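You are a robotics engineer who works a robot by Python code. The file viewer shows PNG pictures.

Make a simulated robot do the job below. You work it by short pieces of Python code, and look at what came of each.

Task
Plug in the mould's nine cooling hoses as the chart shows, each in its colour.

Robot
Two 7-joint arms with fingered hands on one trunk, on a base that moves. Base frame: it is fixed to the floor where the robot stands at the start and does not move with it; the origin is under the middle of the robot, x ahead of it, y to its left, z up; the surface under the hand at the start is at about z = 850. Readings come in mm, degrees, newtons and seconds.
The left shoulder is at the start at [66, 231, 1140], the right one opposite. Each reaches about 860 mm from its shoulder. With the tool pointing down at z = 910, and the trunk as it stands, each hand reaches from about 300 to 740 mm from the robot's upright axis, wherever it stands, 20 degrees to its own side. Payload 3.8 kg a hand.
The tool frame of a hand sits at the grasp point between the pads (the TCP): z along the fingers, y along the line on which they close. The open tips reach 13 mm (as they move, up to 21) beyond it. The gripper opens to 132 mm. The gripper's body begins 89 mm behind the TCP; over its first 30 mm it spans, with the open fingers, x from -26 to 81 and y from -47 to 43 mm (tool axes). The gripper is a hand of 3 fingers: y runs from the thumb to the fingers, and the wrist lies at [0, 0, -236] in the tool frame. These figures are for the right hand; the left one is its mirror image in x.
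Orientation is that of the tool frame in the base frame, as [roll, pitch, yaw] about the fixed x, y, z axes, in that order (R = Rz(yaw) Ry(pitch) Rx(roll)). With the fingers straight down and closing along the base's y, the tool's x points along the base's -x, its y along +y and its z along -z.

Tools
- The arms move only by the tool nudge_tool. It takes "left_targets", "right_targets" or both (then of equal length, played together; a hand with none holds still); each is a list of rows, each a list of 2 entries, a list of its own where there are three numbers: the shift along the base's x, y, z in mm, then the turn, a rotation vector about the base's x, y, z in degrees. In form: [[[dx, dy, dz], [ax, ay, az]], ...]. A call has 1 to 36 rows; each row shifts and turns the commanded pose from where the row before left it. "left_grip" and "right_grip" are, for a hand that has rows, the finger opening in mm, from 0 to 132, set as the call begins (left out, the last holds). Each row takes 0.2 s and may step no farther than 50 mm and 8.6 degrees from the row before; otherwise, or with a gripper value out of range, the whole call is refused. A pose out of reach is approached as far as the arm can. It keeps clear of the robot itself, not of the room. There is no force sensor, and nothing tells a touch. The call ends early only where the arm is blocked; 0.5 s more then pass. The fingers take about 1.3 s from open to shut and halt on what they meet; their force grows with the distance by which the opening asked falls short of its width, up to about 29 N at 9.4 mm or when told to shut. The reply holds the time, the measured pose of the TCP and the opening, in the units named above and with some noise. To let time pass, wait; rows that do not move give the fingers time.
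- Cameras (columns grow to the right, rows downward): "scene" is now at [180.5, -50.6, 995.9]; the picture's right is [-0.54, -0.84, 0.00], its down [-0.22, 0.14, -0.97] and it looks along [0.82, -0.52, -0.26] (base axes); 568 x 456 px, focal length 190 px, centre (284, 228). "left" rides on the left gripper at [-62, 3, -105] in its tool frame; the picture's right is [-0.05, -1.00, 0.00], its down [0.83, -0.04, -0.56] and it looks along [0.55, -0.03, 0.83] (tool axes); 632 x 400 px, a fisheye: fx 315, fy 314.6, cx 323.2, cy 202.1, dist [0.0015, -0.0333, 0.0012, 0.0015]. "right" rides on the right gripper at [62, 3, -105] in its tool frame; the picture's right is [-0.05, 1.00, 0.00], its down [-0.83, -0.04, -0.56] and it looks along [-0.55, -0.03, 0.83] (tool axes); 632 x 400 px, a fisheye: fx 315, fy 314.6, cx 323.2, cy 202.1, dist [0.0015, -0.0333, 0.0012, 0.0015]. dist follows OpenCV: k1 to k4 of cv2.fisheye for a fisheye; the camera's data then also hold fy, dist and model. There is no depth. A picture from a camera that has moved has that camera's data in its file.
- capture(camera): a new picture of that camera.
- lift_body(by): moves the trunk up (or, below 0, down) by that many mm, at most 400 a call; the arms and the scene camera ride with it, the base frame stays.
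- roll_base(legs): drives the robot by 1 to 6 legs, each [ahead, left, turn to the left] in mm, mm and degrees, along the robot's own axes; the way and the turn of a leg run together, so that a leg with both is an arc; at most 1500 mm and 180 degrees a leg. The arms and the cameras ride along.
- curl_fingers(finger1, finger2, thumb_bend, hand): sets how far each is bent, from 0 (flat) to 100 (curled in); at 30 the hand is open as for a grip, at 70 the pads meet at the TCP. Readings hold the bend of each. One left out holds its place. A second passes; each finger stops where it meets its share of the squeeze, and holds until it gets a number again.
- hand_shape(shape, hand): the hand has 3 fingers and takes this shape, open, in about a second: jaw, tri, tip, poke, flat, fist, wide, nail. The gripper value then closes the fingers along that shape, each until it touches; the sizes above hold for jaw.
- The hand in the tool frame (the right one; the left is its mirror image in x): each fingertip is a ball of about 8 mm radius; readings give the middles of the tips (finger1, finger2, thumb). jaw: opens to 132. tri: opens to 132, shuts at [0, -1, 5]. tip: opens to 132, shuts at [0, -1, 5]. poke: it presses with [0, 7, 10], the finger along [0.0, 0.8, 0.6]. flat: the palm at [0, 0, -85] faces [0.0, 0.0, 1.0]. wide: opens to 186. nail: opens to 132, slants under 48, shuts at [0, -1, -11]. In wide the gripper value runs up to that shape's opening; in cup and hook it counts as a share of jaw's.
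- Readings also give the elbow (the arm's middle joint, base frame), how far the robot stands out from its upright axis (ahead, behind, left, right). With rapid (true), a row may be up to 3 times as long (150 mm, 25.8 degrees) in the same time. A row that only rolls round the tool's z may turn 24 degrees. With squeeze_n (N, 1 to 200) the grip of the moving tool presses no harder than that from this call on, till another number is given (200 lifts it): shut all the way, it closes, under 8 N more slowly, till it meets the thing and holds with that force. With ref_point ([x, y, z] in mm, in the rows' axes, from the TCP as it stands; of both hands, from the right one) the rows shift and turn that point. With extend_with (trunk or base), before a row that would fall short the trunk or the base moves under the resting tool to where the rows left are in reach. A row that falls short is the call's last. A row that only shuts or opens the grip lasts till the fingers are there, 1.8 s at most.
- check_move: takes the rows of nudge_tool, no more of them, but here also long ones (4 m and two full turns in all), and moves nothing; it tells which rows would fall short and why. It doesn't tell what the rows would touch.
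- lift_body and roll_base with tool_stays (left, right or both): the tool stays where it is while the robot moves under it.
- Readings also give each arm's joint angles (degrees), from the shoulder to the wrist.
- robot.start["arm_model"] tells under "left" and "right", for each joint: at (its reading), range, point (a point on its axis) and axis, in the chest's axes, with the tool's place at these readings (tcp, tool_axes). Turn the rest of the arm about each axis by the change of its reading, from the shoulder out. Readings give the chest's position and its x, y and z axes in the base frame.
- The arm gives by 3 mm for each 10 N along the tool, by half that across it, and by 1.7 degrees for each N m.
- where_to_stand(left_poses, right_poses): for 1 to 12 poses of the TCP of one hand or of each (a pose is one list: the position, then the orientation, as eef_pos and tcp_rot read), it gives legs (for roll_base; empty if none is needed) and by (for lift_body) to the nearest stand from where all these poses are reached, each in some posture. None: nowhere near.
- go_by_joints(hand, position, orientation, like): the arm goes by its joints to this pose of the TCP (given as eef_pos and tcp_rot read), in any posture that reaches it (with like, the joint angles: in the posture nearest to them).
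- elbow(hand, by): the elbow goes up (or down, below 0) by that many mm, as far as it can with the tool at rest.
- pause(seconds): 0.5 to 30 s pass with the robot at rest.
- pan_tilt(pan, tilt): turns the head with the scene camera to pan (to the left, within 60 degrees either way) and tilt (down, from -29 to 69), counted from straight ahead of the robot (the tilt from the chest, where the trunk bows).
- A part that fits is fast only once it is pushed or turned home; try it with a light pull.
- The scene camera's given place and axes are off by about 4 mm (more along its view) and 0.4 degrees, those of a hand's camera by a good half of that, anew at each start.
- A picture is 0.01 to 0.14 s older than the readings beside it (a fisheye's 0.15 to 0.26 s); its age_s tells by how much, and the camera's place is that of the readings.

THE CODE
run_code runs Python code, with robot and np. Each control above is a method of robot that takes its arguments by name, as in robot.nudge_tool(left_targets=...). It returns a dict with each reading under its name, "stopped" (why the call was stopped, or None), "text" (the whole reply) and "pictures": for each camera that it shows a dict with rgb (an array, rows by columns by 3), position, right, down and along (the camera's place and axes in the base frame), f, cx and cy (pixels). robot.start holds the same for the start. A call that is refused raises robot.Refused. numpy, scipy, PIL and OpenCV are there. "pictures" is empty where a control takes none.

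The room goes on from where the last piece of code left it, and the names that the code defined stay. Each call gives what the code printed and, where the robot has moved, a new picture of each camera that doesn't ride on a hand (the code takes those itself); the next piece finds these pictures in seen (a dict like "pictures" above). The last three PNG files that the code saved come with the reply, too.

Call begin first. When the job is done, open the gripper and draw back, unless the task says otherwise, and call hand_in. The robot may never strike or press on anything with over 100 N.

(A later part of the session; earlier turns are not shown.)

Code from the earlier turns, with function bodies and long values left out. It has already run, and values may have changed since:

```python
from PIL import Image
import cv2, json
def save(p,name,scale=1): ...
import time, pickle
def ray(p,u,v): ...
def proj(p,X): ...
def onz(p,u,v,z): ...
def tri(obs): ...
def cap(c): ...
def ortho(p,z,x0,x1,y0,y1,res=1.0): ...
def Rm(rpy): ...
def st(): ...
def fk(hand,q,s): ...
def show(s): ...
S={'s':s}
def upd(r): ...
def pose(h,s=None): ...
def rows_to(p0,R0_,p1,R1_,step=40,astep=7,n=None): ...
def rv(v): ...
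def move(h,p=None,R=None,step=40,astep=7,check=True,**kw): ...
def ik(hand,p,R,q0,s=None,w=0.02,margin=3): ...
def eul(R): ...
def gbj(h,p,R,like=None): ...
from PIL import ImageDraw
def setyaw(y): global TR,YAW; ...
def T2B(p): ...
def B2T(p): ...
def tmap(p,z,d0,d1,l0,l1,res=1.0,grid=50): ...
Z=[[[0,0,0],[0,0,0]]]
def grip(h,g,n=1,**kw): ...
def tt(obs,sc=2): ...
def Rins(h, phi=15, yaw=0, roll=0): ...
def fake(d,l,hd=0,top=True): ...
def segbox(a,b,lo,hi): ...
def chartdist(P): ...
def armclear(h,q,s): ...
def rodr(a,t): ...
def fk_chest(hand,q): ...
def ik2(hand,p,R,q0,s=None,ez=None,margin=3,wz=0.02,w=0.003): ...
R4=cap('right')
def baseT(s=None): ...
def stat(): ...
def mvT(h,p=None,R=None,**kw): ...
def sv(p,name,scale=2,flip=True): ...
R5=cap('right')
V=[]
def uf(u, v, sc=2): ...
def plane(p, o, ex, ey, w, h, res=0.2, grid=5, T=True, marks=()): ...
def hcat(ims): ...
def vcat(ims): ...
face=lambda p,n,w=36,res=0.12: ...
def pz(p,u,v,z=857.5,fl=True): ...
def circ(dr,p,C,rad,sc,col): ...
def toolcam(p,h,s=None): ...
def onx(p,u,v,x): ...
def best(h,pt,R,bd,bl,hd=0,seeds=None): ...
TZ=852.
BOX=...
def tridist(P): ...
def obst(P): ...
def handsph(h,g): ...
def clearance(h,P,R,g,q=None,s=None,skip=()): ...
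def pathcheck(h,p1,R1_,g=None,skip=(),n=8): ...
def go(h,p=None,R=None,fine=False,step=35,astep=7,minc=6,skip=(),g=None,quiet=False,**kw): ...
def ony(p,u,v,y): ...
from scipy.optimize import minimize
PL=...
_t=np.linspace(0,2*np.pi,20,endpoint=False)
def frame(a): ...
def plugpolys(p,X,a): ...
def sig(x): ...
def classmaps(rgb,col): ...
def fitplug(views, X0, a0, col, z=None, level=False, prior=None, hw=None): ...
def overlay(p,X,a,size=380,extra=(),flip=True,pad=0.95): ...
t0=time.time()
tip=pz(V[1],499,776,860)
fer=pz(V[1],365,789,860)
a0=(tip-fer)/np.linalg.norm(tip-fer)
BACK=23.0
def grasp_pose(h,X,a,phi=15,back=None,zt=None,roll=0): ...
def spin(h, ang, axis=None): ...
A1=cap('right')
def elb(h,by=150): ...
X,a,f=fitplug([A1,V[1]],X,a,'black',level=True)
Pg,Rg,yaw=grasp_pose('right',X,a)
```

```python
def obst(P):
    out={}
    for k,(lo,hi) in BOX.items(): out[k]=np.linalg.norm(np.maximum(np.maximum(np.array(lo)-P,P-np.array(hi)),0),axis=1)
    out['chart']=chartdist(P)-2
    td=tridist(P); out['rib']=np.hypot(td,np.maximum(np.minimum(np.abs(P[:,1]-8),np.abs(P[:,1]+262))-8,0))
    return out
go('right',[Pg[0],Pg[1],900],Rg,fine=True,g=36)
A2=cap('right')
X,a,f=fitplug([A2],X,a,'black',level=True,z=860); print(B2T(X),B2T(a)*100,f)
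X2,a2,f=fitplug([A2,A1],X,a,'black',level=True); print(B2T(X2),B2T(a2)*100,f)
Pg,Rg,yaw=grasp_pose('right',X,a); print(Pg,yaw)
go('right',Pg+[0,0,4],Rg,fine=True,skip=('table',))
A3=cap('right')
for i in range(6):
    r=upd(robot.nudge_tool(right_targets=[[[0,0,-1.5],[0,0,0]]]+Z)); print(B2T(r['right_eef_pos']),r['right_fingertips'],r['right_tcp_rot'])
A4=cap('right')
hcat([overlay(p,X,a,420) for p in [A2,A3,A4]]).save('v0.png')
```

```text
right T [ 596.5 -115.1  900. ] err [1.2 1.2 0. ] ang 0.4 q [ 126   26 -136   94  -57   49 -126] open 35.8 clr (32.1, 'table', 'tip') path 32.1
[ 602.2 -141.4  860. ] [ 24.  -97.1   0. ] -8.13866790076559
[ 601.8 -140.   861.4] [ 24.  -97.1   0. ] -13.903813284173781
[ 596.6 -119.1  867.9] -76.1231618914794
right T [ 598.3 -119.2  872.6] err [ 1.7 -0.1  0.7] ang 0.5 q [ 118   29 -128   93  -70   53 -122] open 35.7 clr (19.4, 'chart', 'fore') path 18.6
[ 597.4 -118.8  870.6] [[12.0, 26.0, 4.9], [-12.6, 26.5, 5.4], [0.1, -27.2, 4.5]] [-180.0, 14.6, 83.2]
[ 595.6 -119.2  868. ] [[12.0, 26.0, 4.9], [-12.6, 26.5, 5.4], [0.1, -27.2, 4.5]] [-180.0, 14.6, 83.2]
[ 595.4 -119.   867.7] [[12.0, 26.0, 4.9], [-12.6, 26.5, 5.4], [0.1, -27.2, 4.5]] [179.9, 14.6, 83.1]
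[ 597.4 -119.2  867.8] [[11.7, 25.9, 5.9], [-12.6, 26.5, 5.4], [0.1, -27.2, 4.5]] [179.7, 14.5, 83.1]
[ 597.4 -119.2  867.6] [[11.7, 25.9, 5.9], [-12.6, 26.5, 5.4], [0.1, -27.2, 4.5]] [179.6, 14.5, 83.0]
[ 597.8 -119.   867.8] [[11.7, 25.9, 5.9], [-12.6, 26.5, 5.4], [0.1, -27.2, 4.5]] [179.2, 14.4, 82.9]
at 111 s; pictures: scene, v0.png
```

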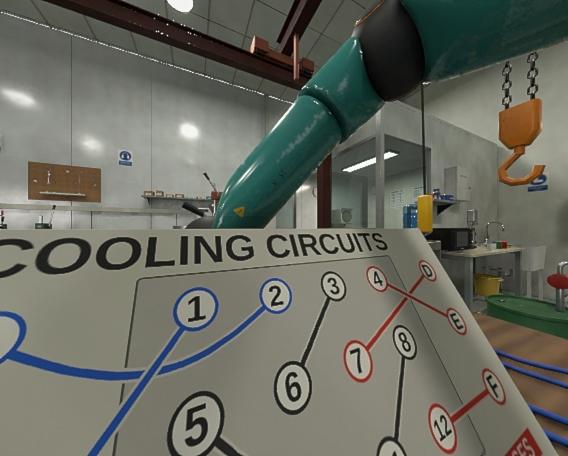

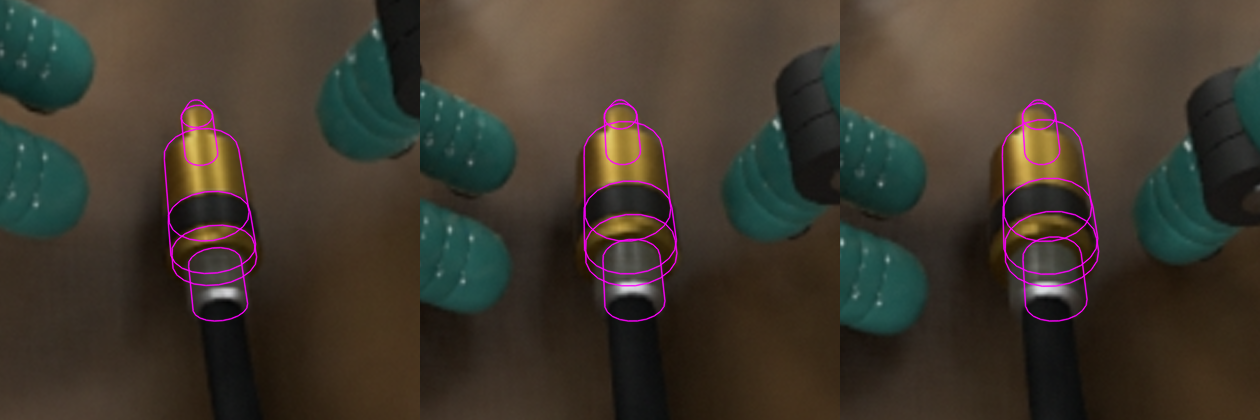

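```python
def nud(h,d,w=(0,0,0),n=1,z=0,**kw):
    row=[list(map(float,T2B(d)/n)),list(map(float,T2B(w)/n))]
    r=upd(robot.nudge_tool(**{h+'_targets':[row]*n+Z*z},**kw))
    if r['stopped']: print('STOPPED',r['stopped'])
    return r
def rd(h):
    s=S['s']; print(h,B2T(s[h+'_eef_pos']),s[h+'_tcp_rot'],'open',s[h+'_opening'],s[h+'_fingertips'])
nud('right',[0,0,4.5],z=1); rd('right')
grip('right',0); rd('right')
B1=cap('right'); B1t=toolcam(B1,'right')
P_,R_=pose('right'); Xt=R_.T@(X-P_); at=R_.T@a
nud('right',[0,0,30],n=3,z=2); rd('right')
B2=cap('right'); B2t=toolcam(B2,'right')
hcat([overlay(p,Xt,at,520,pad=1.3) for p in [B1t,B2t]]).save('v0.png'); print(Xt,at*100)
```

```text
right [ 596.5 -119.3  867.9] [179.7, 14.5, 83.1] open 35.0 [[11.1, 25.5, 6.1], [-12.6, 26.5, 5.4], [0.1, -27.2, 4.5]]
right [ 596.5 -119.2  867.6] [179.9, 14.6, 83.3] open 12.0 [[11.9, 13.9, 5.2], [-12.0, 14.1, 5.0], [-0.1, -11.5, 3.0]]
right [ 596.7 -119.5  896.7] [180.0, 14.6, 83.3] open 0.2 [[11.5, 4.1, 4.3], [-12.5, 3.3, 3.4], [-1.0, 0.0, 2.5]]
[-20.3   0.2  13.2] [-96.8  -0.1  25.2]
at 115 s; pictures: scene, v0.png
```

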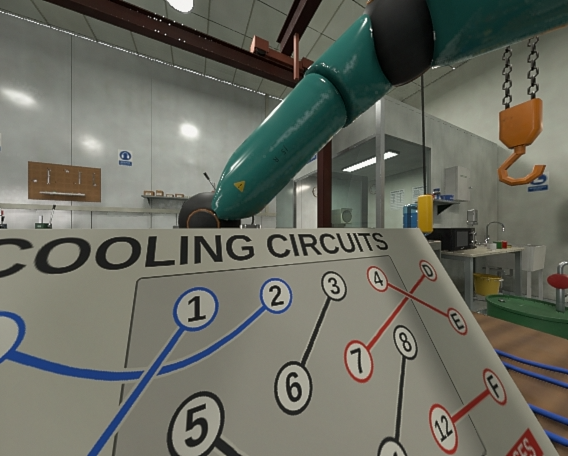

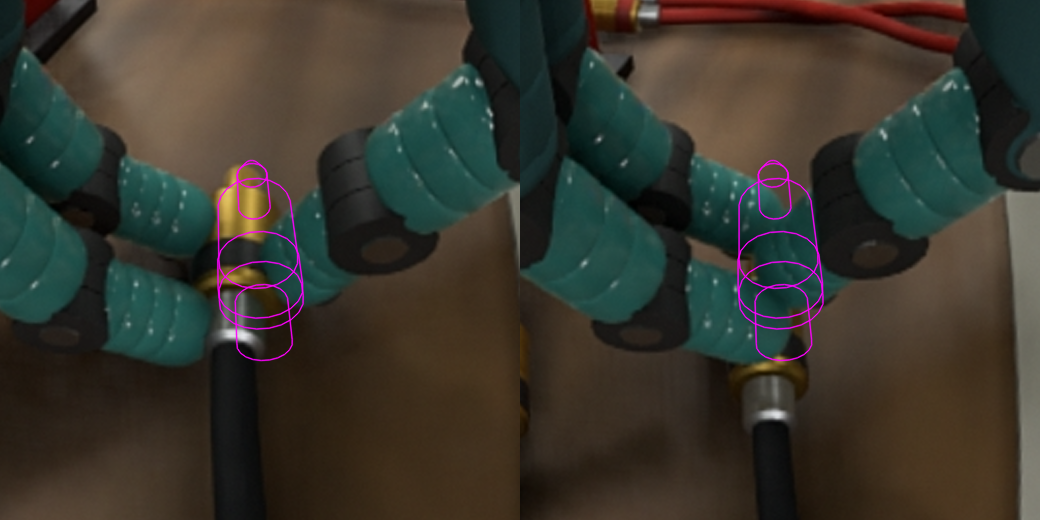

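```python
grip('right',36)
A2=cap('right')
X,a,f=fitplug([A2],X,a,'black',level=True,z=860); print(B2T(X),B2T(a)*100,f)
o1=overlay(A2,X,a,400)
Pg,Rg,yaw=grasp_pose('right',X,a,phi=0,back=16); print(Pg,yaw)
elb('right',200)
go('right',Pg+[0,0,25],Rg,fine=True,skip=('table',))
go('right',Pg+[0,0,-1],Rg,skip=('table',),minc=3); rd('right')
grip('right',0); rd('right')
B1=cap('right'); B1t=toolcam(B1,'right')
P_,R_=pose('right'); Xt=R_.T@(X-P_); at=R_.T@a
nud('right',[0,0,24],n=3,z=2); rd('right')
B2=cap('right'); B2t=toolcam(B2,'right')
hcat([o1]+[overlay(p,Xt,at,400,pad=1.1) for p in [B1t,B2t]]).save('v0.png'); print(Xt,at*100)
```

```text
[ 605.8 -141.4  860. ] [ 24.7 -96.9   0. ] -10.904660790152548
[ 601.8 -125.9  865. ] -75.68138803819193
right elbow [ 435.8 -169.7 1362.2] q [ 132   18 -146   94  -44   40 -137] None
right T [ 601.9 -126.1  890.1] err [ 0.1 -0.2  0.1] ang 0.4 q [ 120   39 -131   95  -56   44 -141] open 36.5 clr (40.2, 'mould', 'mj') path 32.3
right T [ 600.3 -125.7  864.5] err [-1.5  0.2  0.5] ang 0.4 q [ 115   38 -128   95  -63   44 -136] open 36.6 clr (26.2, 'chart', 'fore') path 29.6
right [ 600.3 -125.7  864.5] [179.6, 0.1, 83.6] open 36.6 [[12.2, 26.1, 5.0], [-12.9, 26.3, 5.0], [-0.4, -27.0, 4.4]]
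right [ 599.7 -125.5  863.9] [179.7, 0.1, 83.6] open 23.7 [[11.7, 18.6, 5.1], [-11.9, 19.7, 4.8], [0.2, -19.5, 4.0]]
right [ 599.9 -124.4  889.1] [179.7, 0.2, 83.6] open 14.5 [[12.4, 14.0, 5.5], [-12.4, 14.3, 4.3], [0.0, -15.3, 3.2]]
[-16.8   2.    3.9] [-100.     0.2    0.2]
at 124 s; pictures: scene, v0.png
```

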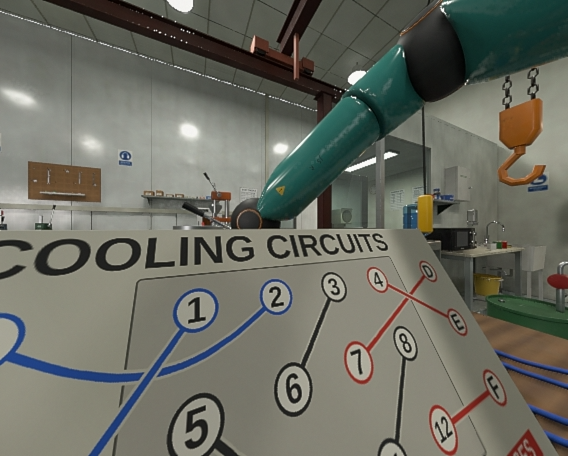

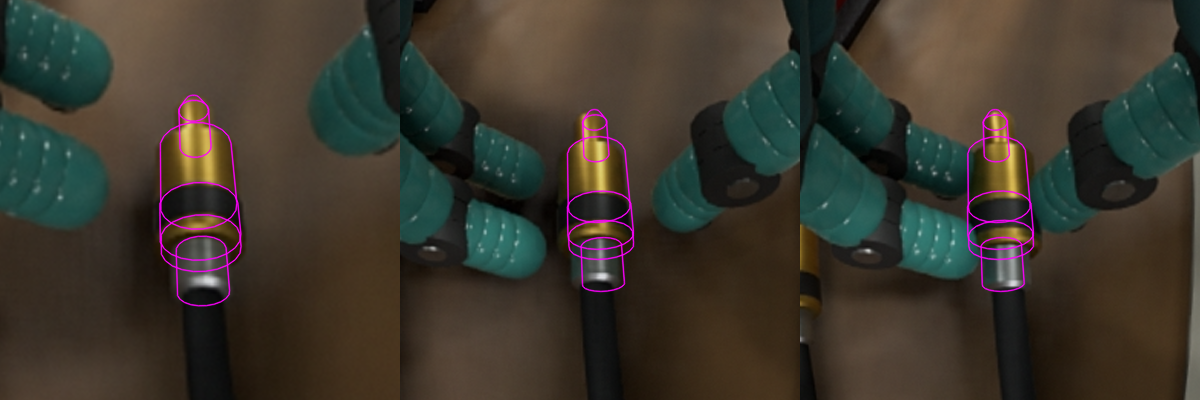

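```python
def inhand(h,col,X0,a0,show=None):
    p=cap(h); pt=toolcam(p,h); X,a,f=fitplug([pt],X0,a0,col)
    sg=-1 if h=='right' else 1
    print('in hand',X,'pitch %.1f yaw %.1f'%(np.degrees(np.arctan2(a[2],sg*a[0])),np.degrees(np.arcsin(a[1]))),'f %.1f'%f)
    return X,a,p,pt
Xh,ah,p1,pt1=inhand('right','black',Xt,at)
o1=overlay(pt1,Xh,ah,400)
nud('right',[0,-30,70],n=5,z=2); rd('right')
Xh,ah,p1,pt1=inhand('right','black',Xh,ah)
hcat([o1,overlay(pt1,Xh,ah,400)]).save('v0.png')
go('left',[640,200,1200],Rins('left',20,-75))
sv(cap('left'),'l.png')
```

```text
in hand [-20.    0.2   8.8] pitch -7.9 yaw 0.7 f -15.1
right [ 600.2 -156.7  958.7] [179.7, 0.2, 83.6] open 14.5 [[12.4, 14.0, 5.5], [-12.4, 14.3, 4.3], [0.0, -13.5, 2.7]]
in hand [-20.8   0.7   8.6] pitch -8.0 yaw 0.9 f -16.7
left T [ 639.7  199.1 1200.1] err [-0.3 -0.9  0.1] ang 0.4 q [ 131   70 -108   82  -43   78   47] open 131.6 clr (105.1, 'blue', 'tip') path 105.8
at 129 s; pictures: scene, v0.png, l.png
```

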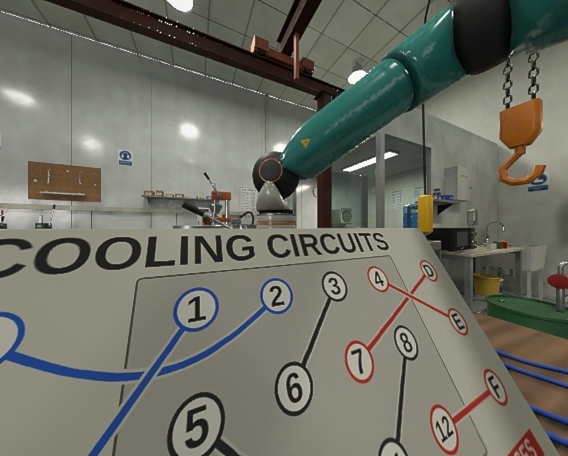

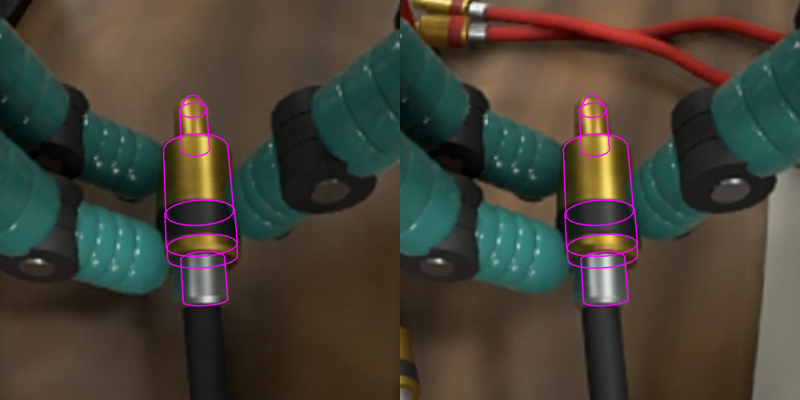

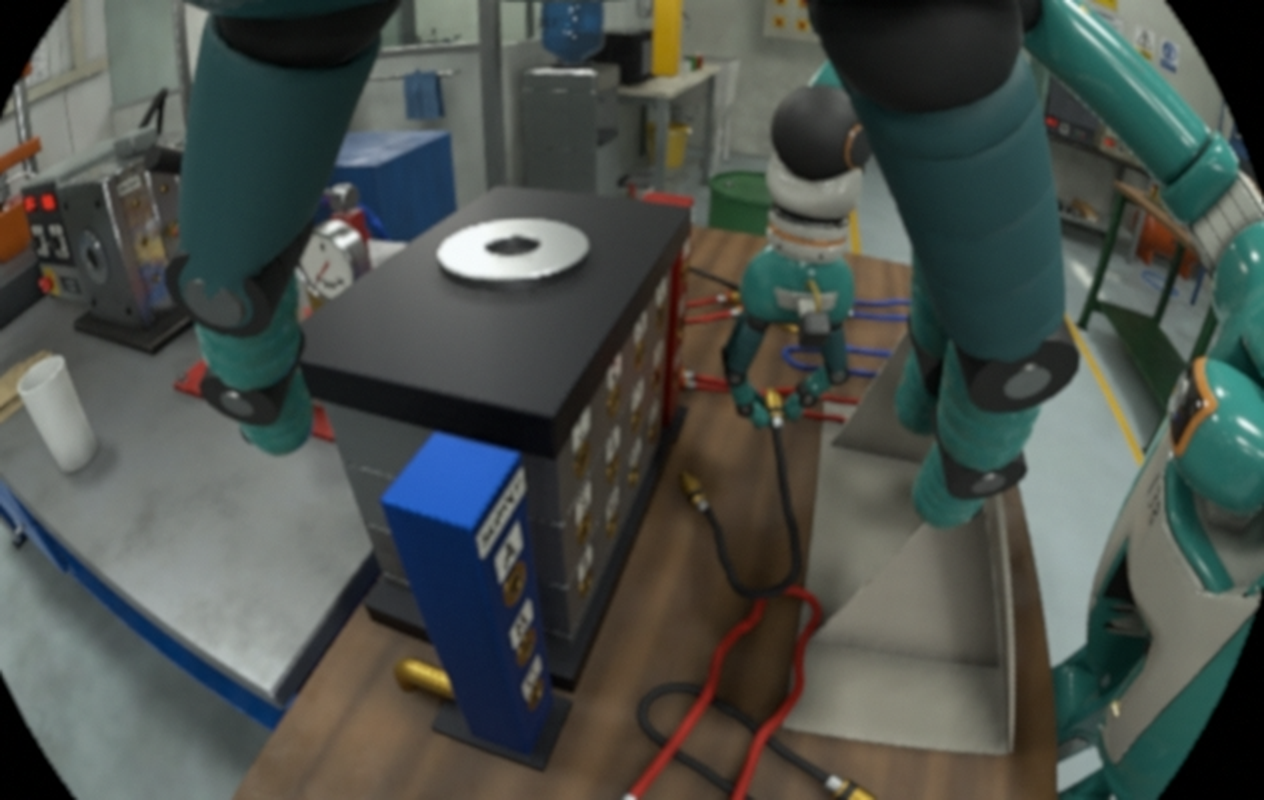

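```python
go('right',[600,-200,1100],Rins('right',0,-80),step=25)
go('right',[600,-330,1240],Rins('right',0,-80),step=25)
rd('right')
sv(cap('left'),'l.png',1.5)
robot.pan_tilt(pan=-45,tilt=10)
```

```text
right T [ 603.  -201.3 1100.4] err [ 3.  -1.3  0.4] ang 0.3 q [ 133   62 -118   95  -53   75 -147] open 14.6 clr (42.6, 'top', 'md') path 35.0
right T [ 597.8 -329.1 1243.1] err [-2.2  0.9  3.1] ang 0.5 q [ 142   72 -119   76  -52   99 -166] open 14.5 clr (141.7, 'chart', 'tip') path 53.2
right [ 597.8 -329.1 1243.1] [-179.8, -0.1, 78.9] open 14.5 [[12.4, 14.0, 5.5], [-12.4, 14.3, 4.3], [-0.6, -14.7, 3.0]]
at 136 s; pictures: scene, l.png
```

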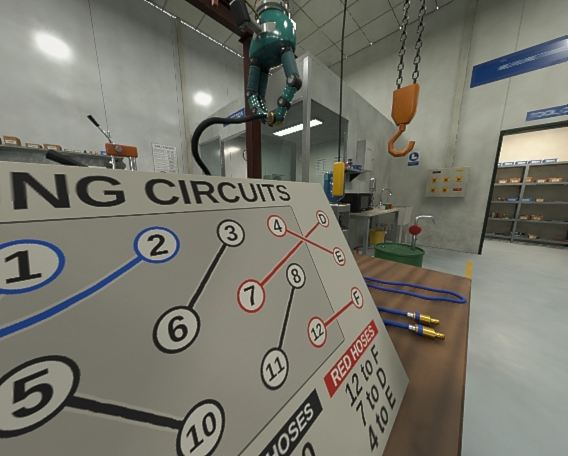

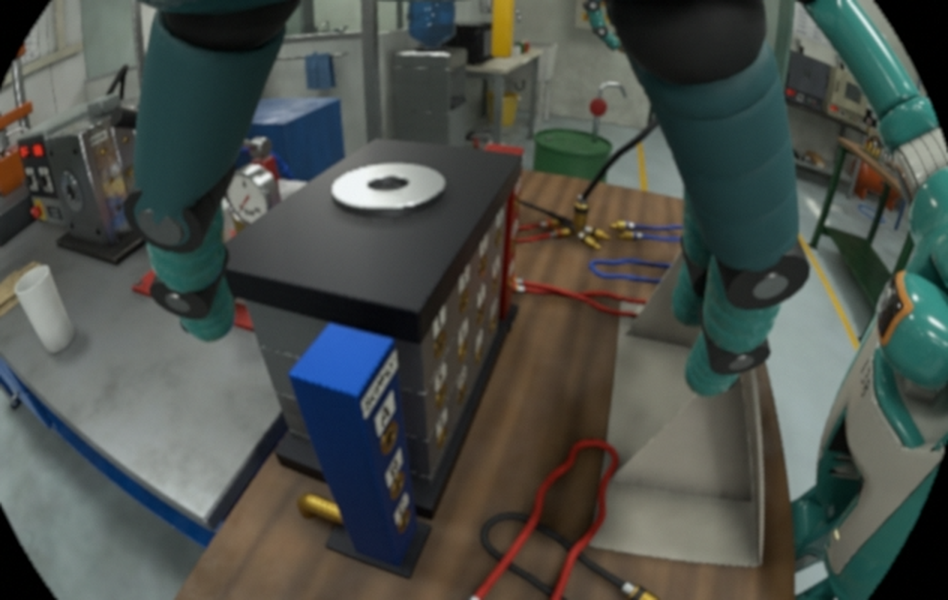

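```python
def base_to(d,l,hd=0,**kw):
    b=baseT(); dv=rv([0,0,-b[2]])@np.array([d-b[0],l-b[1],0])
    legs=[[float(dv[0]),float(dv[1]),0.]]
    if abs(hd-b[2])>1.5: legs.append([0,0,float(hd-b[2])])
    r=upd(robot.roll_base(legs=legs,**kw)); print('base',baseT(),r['stopped']); return r
base_to(125,-430)
stat()
spin('right',-100)
robot.pan_tilt(pan=-25,tilt=15)
save(cap('scene'),'s.png',2)
```

```text
base [ 122.  -423.5   -0.4] None
t 141.2 base [ 122.  -423.5   -0.4] chest [ 108.1 -424.5 1180.8]
  left [ 625.6 -225.2 1200.8] q [131.6, 69.9, -107.9, 82.4, -42.8, 78.5, 47.3] elbow [ 342.3   -6.3 1389.4] open 131.6 clear 290
  right [ 583.5 -752.7 1242.4] q [142.5, 71.7, -118.7, 76.1, -51.8, 99.1, -166.1] elbow [ 308.1 -847.  1416.5] open 14.6 clear 476
right q [ 148   70 -127   77  -48   96  -68]
at 146 s; pictures: scene, s.png
```

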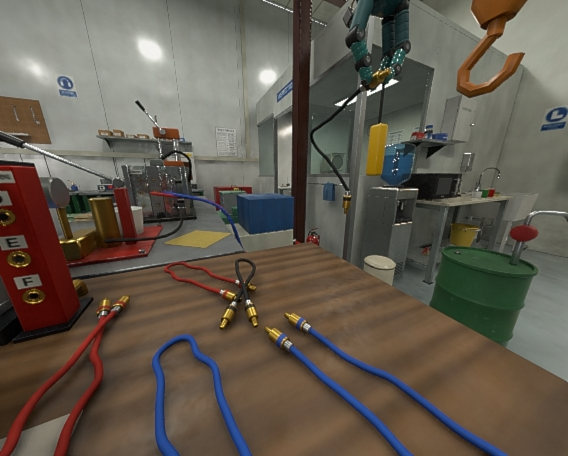

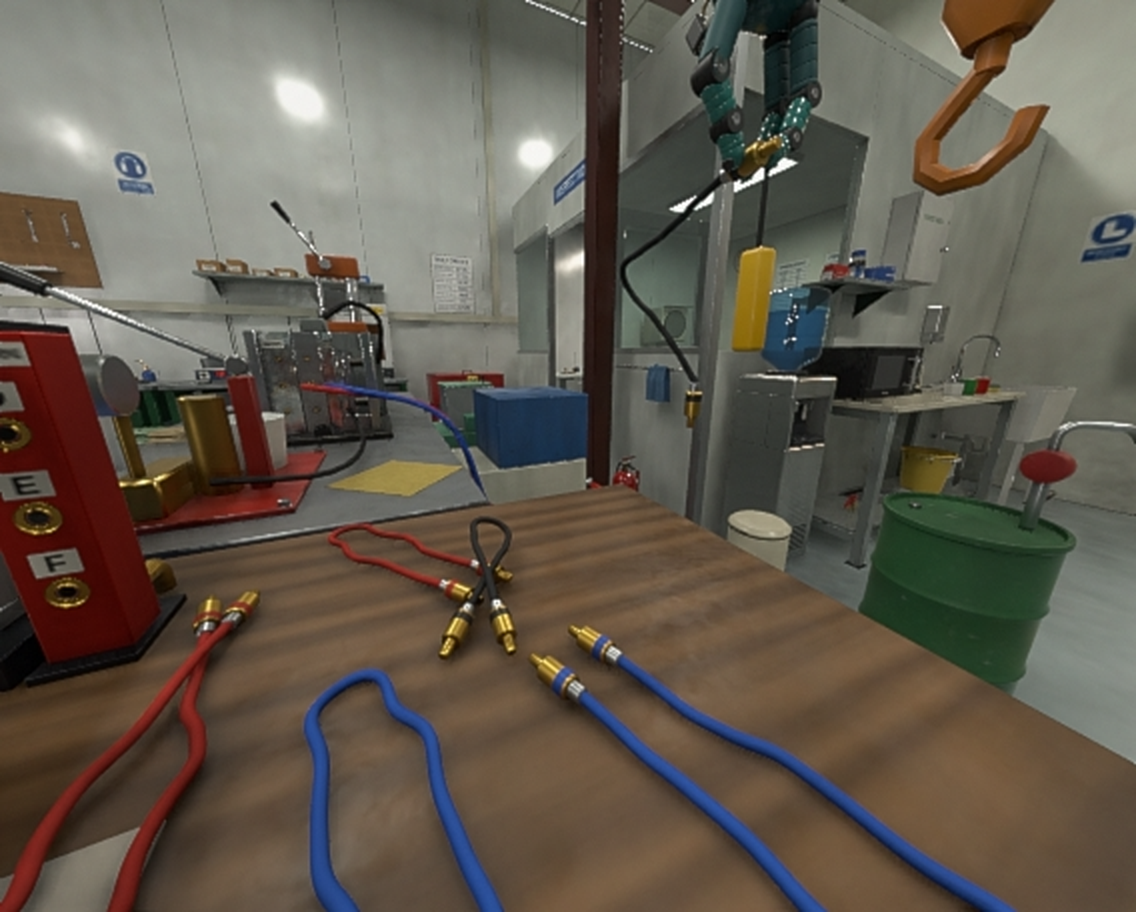

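```python
R_=Rins('right',0,180)
go('right',[580,-700,1090],R_,step=25)
i1=cap('scene')
go('right',[600,-720,1000],R_,step=20)
i2=cap('scene')
go('right',[590,-770,900],R_,step=20)
i3=cap('scene')
hcat([Image.fromarray(i['rgb'][100:400,200:520]).resize((480,450),Image.LANCZOS) for i in [i1,i2,i3]]).save('v0.png')
```

```text
right T [ 580.4 -698.9 1089.8] err [ 0.4  1.1 -0.2] ang 0.3 q [ 134   71 -123   98  -56   74  -54] open 13.9 clr (224.8, 'table', 'tip') path 225.0
right T [ 600.7 -721.6 1002.5] err [ 0.7 -1.6  2.5] ang 0.2 q [ 124   68 -126   96  -60   65  -56] open 13.9 clr (137.6, 'table', 'tip') path 135.0
right T [ 590.8 -768.4  900.2] err [0.8 1.6 0.2] ang 0.3 q [ 110   70 -126   96  -69   54  -57] open 13.9 clr (35.3, 'table', 'tip') path 35.0
at 154 s; pictures: scene, v0.png
```

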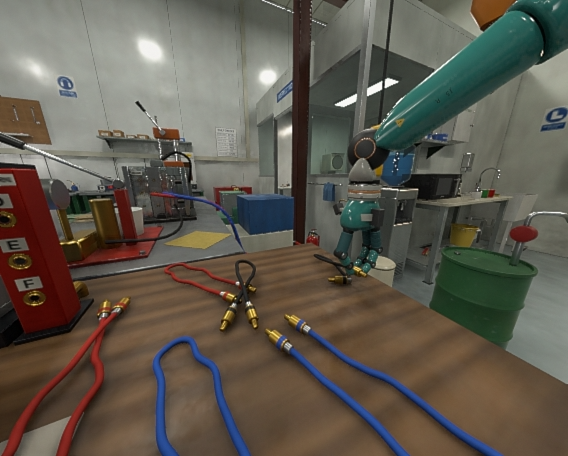

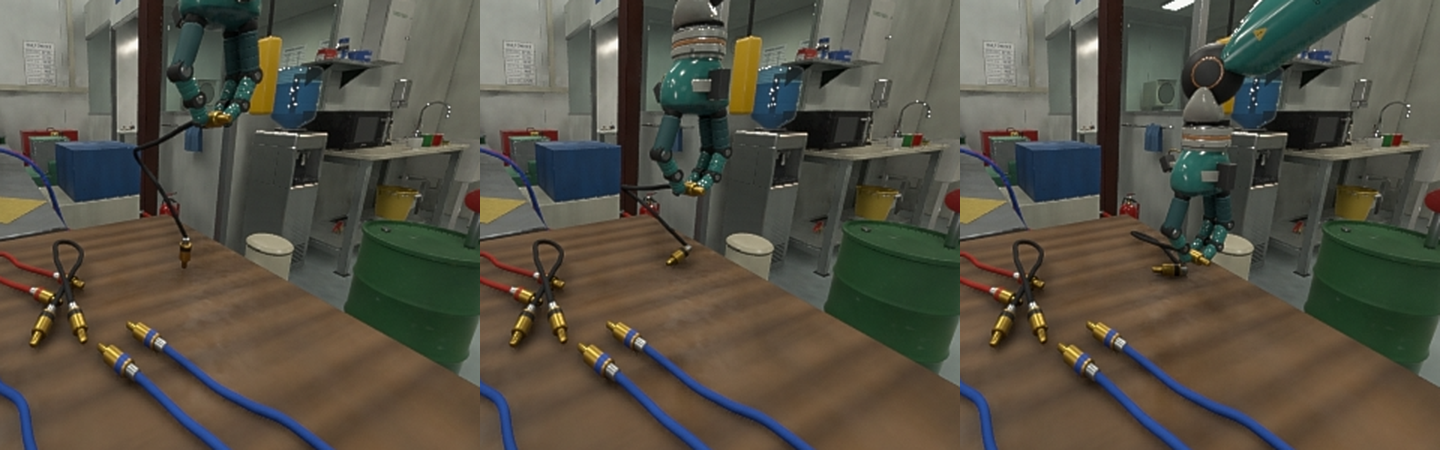

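```python
go('left',[620,-520,1170],Rins('left',0,-80))
p=cap('left'); sv(p,'l.png',1.5)
tmap(p,858,450,900,-900,-450,0.7).save('v0.png')
```

```text
left T [ 621.4 -515.  1171. ] err [1.4 5.  1. ] ang 0.3 q [ 133   12 -105   38  -42   95   58] open 131.6 clr (180.3, 'chart', 'tip') path 74.7
at 156 s; pictures: scene, l.png, v0.png
```

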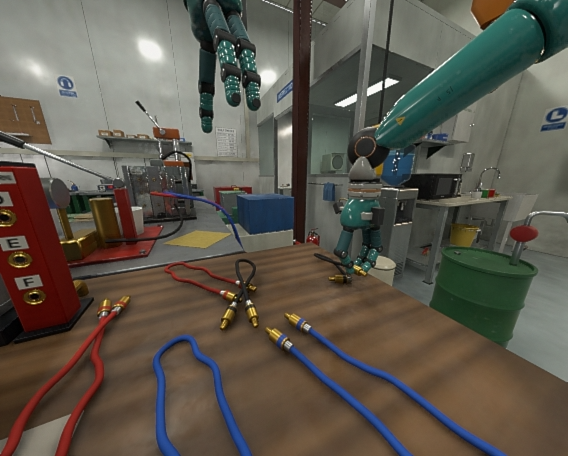

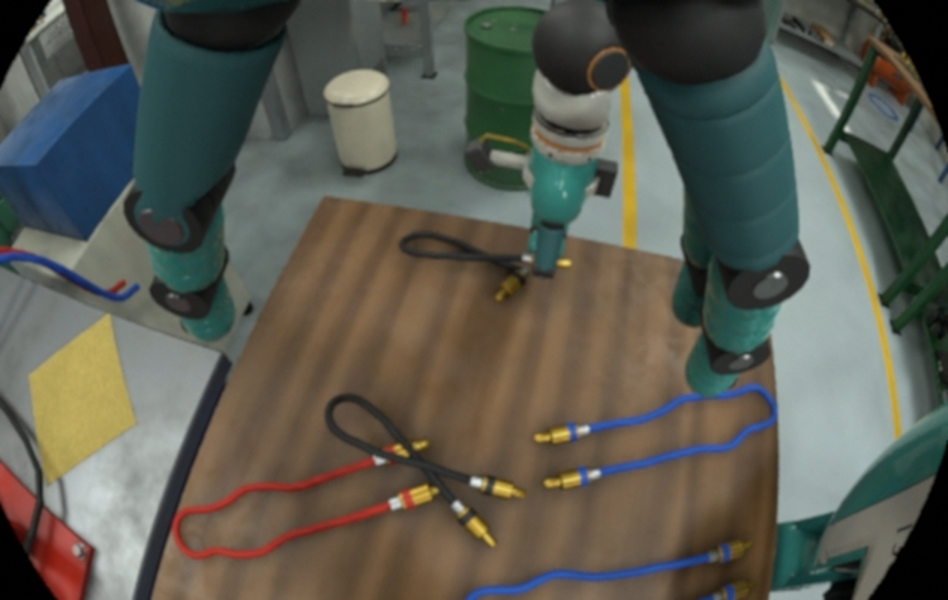

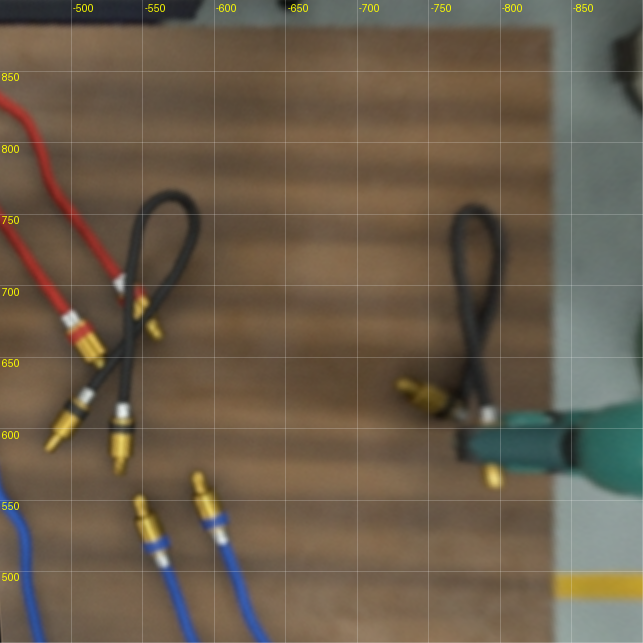

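```python
go('right',[530,-715,880],R_,step=15,skip=('table',))
p=cap('left')
hcat([tmap(p,858,450,900,-900,-450,0.7),Image.fromarray(cap('scene')['rgb'][180:360,260:440]).resize((640,640),Image.LANCZOS)]).save('v0.png')
```

```text
right T [ 530.1 -716.4  881.1] err [ 0.1 -1.4  1.1] ang 0.3 q [ 110   72 -125  112  -80   51  -39] open 14.3 clr (48.9, 'table', 'md') path 48.0
at 158 s; pictures: scene, v0.png
```

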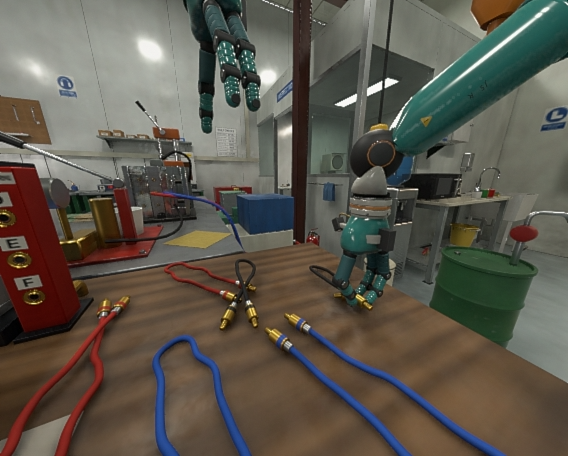

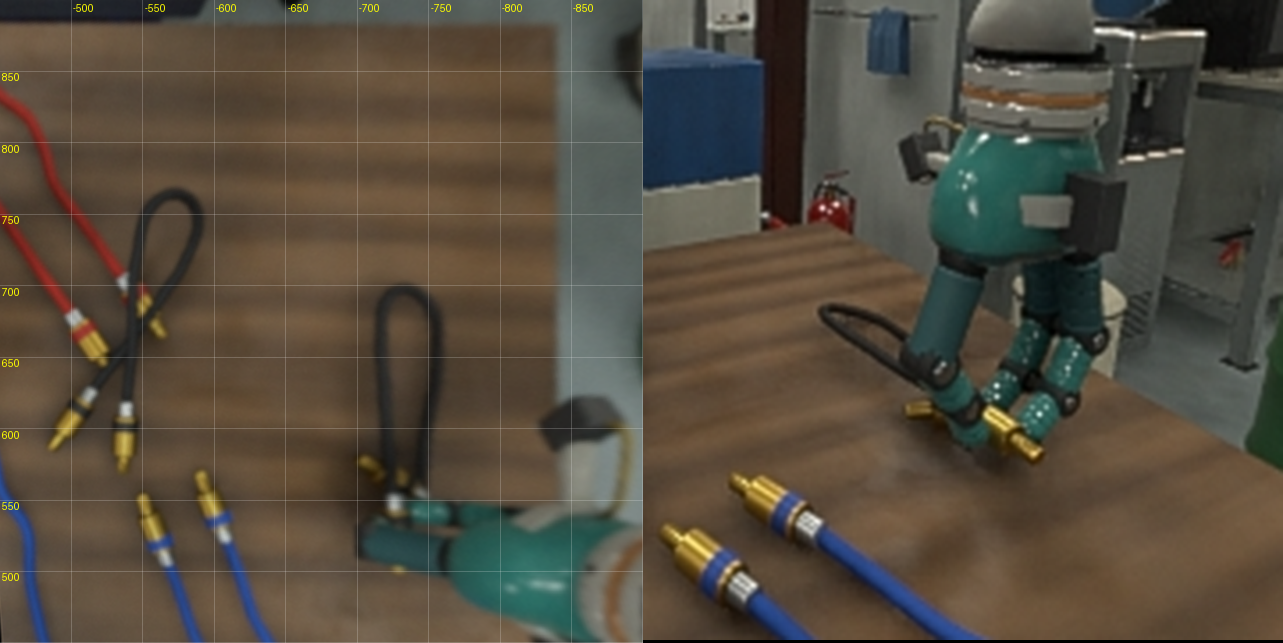

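```python
go('right',[560,-740,905],R_,step=15,skip=('table',))
go('right',[670,-740,905],R_,step=15,skip=('table',))
p=cap('left')
def handover_img(p,h,box,sc=3):
    P_,Rr=pose(h); nm,A=handsph(h,S['s'][h+'_opening'])
    im=Image.fromarray(p['rgb']).resize((p['rgb'].shape[1]*sc,p['rgb'].shape[0]*sc),Image.LANCZOS); dr=ImageDraw.Draw(im)
    for a_ in A: circ(dr,p,Rr@a_[:3]+P_,a_[3],sc,(255,255,0))
    uv=(proj(p,A[:,:3]@Rr.T+P_)+.5)*sc; lo=uv.min(0)-100; hi=uv.max(0)+100
    return im.crop((*lo.astype(int),*hi.astype(int)))
hcat([tmap(p,858,450,900,-900,-450,0.7),handover_img(p,'right',None,4)]).save('v0.png')
```

```text
right T [ 561.1 -740.2  905.1] err [ 1.1 -0.2  0.1] ang 0.2 q [ 111   73 -122  105  -75   56  -48] open 14.3 clr (73.0, 'table', 'md') path 51.9
right T [ 665.8 -739.1  904.4] err [-4.2  0.9 -0.6] ang 0.4 q [ 103   59 -115   75  -64   62  -64] open 14.3 clr (72.1, 'table', 'md') path 73.0
at 161 s; pictures: scene, v0.png
```

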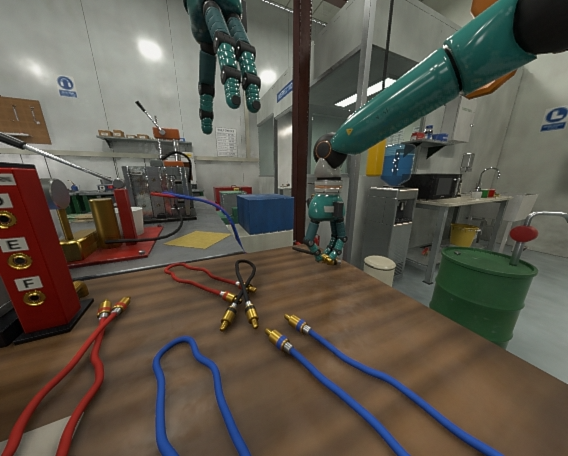

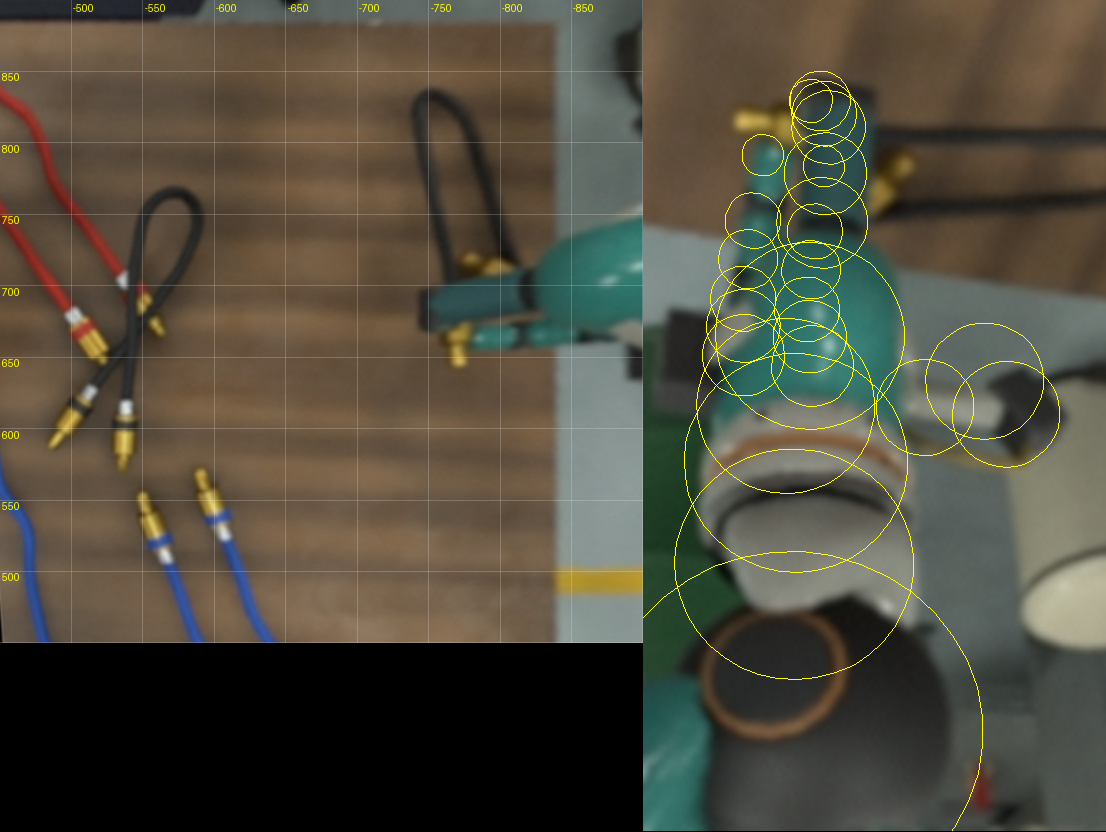

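```python
_hs=handsph
def handsph(h,g):
    nm,A=_hs(h,g); sg=1 if h=='right' else -1
    return nm+['box','box'],np.vstack([A,[-30*sg,0,-110,13],[-30*sg,0,-130,13]])
go('right',[600,-690,890],R_,step=15,skip=('table',))
go('right',[570,-680,869],R_,step=10,skip=('table',))
grip('right',30)
go('right',[570,-680,960],R_,step=20,skip=('table',))
go('right',[560,-720,1000],R_,g=80)
p=cap('right'); sv(p,'r.png',1.5)
p2=cap('left')
hcat([tmap(p2,858,450,900,-900,-450,0.7),Image.fromarray(cap('scene')['rgb'][180:360,260:440]).resize((640,640),Image.LANCZOS)]).save('v0.png')
```

```text
right T [ 600.3 -691.1  887.8] err [ 0.3 -1.1 -2.2] ang 0.4 q [ 108   61 -120   96  -71   54  -46] open 14.3 clr (55.6, 'table', 'md') path 58.0
right T [ 571.3 -679.9  869.4] err [1.3 0.1 0.4] ang 0.2 q [ 107   62 -122  103  -76   50  -39] open 14.3 clr (37.3, 'table', 'md') path 37.0
right T [ 568.8 -679.1  961.2] err [-1.2  0.9  1.2] ang 0.2 q [ 117   68 -120  106  -69   61  -43] open 31.5 clr (99.0, 'table', 'tip') path 49.0
right T [ 558.4 -722.   999. ] err [-1.6 -2.  -1. ] ang 0.3 q [ 121   76 -119  107  -68   67  -48] open 76.9 clr (134.1, 'table', 'tip') path 100.9
at 167 s; pictures: scene, r.png, v0.png
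```

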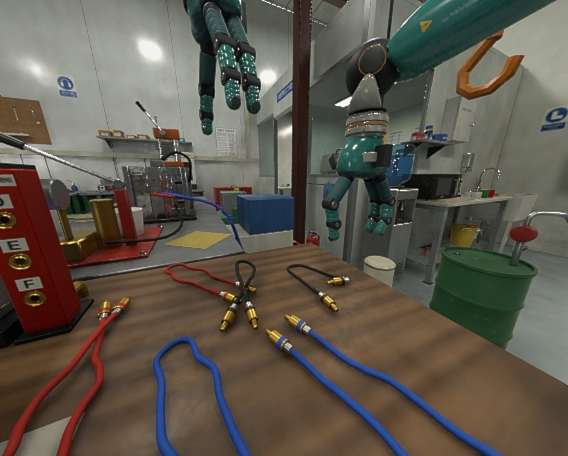

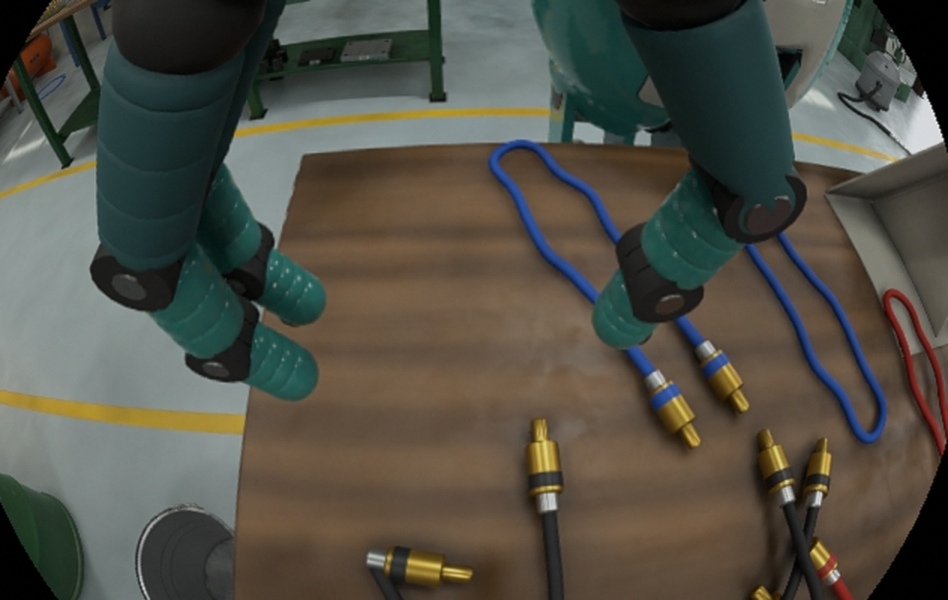

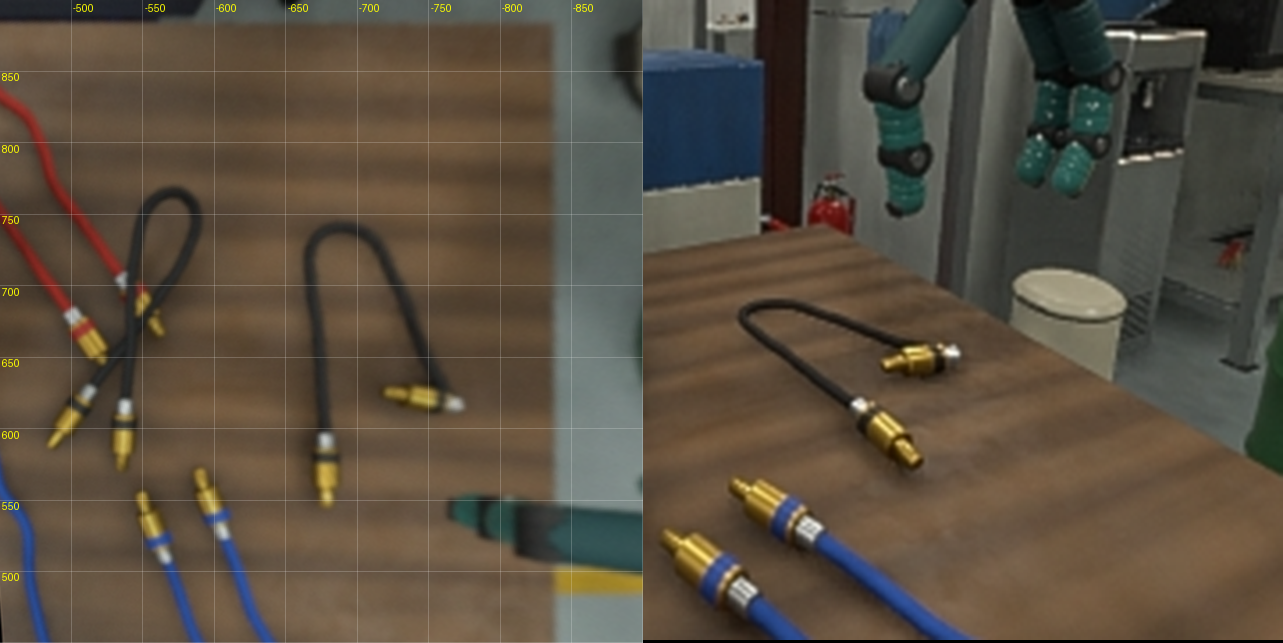

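```python
def grasp_pose(h,X,a,phi=15,back=None,zt=None,roll=None):
    back=BACK if back is None else back
    aT=B2T(a); yaw=np.degrees(np.arctan2(aT[1],aT[0]))
    sg=1 if h=='right' else -1
    tl=np.array([[12*sg,15,5],[-12*sg,15,5],[0,-16,3.7]])
    if roll is None:
        rs=np.arange(-20,20,0.25); roll=rs[np.argmin([abs((tl@Rins(h,phi,yaw,r_).T)[0,2]-(tl@Rins(h,phi,yaw,r_).T)[2,2]) for r_ in rs])]
    R=Rins(h,phi,yaw,roll); ah=np.array([aT[0],aT[1],0]); ah/=np.linalg.norm(ah); sv_=np.cross([0,0,1],ah)
    P=B2T(X)-back*ah; tips=B2T(tl@R.T)
    P-=sv_*((tips[0]+tips[1])/4+tips[2]/2)@sv_ if False else sv_*(((tips[0]+tips[1])/4+tips[2]/2)@sv_)
    P[2]=(TZ if zt is None else zt)+8-tips[:,2].min()
    return P,R,yaw,roll
def seed(p,tipuv,feruv,sc=2,z=860):
    t=onz(p,*uf(*tipuv,sc),z); f=onz(p,*uf(*feruv,sc),z); a=(t-f)/np.linalg.norm(t-f); return t-15*a,a
X,a=seed(p,(539,420),(547,510),1.5)
X,a,f=fitplug([p],X,a,'black',level=True,z=860); print(B2T(X),B2T(a)*100,f)
Pg,Rg,yaw,roll=grasp_pose('right',X,a,phi=15); print(Pg,yaw,roll)
go('left',[560,-500,1010],Rins('left',15,-90))
go('right',Pg+[0,0,35],Rg,fine=True,skip=('table',),g=30)
A2=cap('right'); X,a,f=fitplug([A2],X,a,'black',level=True,z=860); print(B2T(X),B2T(a)*100,f)
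Pg,Rg,yaw,roll=grasp_pose('right',X,a,phi=15); print(Pg,yaw,roll)
go('right',Pg+[0,0,4],Rg,fine=True,skip=('table',))
go('right',Pg+[0,0,0.3],Rg,skip=('table',),minc=3); rd('right')
grip('right',0,n=6); rd('right')
B1=cap('right'); B1t=toolcam(B1,'right'); C1=cap('left')
P_,R_=pose('right'); Xt=R_.T@(X-P_); at=R_.T@a
nud('right',[0,0,24],n=3,z=2); rd('right')
B2=cap('right'); B2t=toolcam(B2,'right'); C2=cap('left'); C2t=toolcam(C2,'right')
hcat([overlay(p,Xt,at,400,pad=1.1) for p in [B1t,B2t,C2t]]).save('v0.png'); print(Xt,at*100)
```

```text
[ 554.9 -681.8  860. ] [-100.   -2.    0.] -9.029661760330539
[ 577.9 -681.3  865.8] -178.83527073611208 8.0
left T [ 560.7 -504.1 1007.6] err [ 0.7 -4.1 -2.4] ang 0.5 q [ 125   31 -108   90  -50   50   66] open 131.6 clr (73.1, 'chart', 'cam') path 68.9
right T [ 577.  -680.7  901.1] err [-0.9  0.5  0.3] ang 0.5 q [ 109   52 -121   86  -60   72  -50] open 29.9 clr (61.9, 'table', 'md') path 59.9
[ 555.1 -680.6  860. ] [-100.    -0.9    0. ] -12.882247585958519
[ 578.1 -680.3  865.8] -179.48271594468233 8.0
right T [ 578.5 -679.8  870.5] err [0.4 0.5 0.7] ang 0.6 q [ 105   50 -121   84  -61   69  -50] open 29.9 clr (31.5, 'table', 'md') path 30.8
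right T [ 578.2 -678.8  868. ] err [0.1 1.6 1.9] ang 0.4 q [ 105   50 -120   83  -61   69  -50] open 29.8 clr (29.1, 'table', 'md') path 27.1
right [ 578.2 -678.8  868. ] [171.9, 15.0, -21.8] open 29.8 [[11.7, 22.6, 4.6], [-11.8, 22.9, 4.7], [0.1, -22.8, 2.4]]
right [ 579.  -678.5  866.7] [171.7, 15.0, -21.9] open 11.0 [[11.7, 10.3, 5.0], [-11.4, 12.2, 5.2], [-0.9, -14.0, 3.0]]
right [ 577.7 -678.9  887.5] [171.7, 15.0, -21.9] open 0.4 [[12.3, 1.6, 2.9], [-12.2, 0.9, 4.6], [-0.7, -1.9, 2.2]]
[-21.4   0.9  12.9] [-96.5  -0.6  26.1]
at 181 s; pictures: scene, v0.png
```

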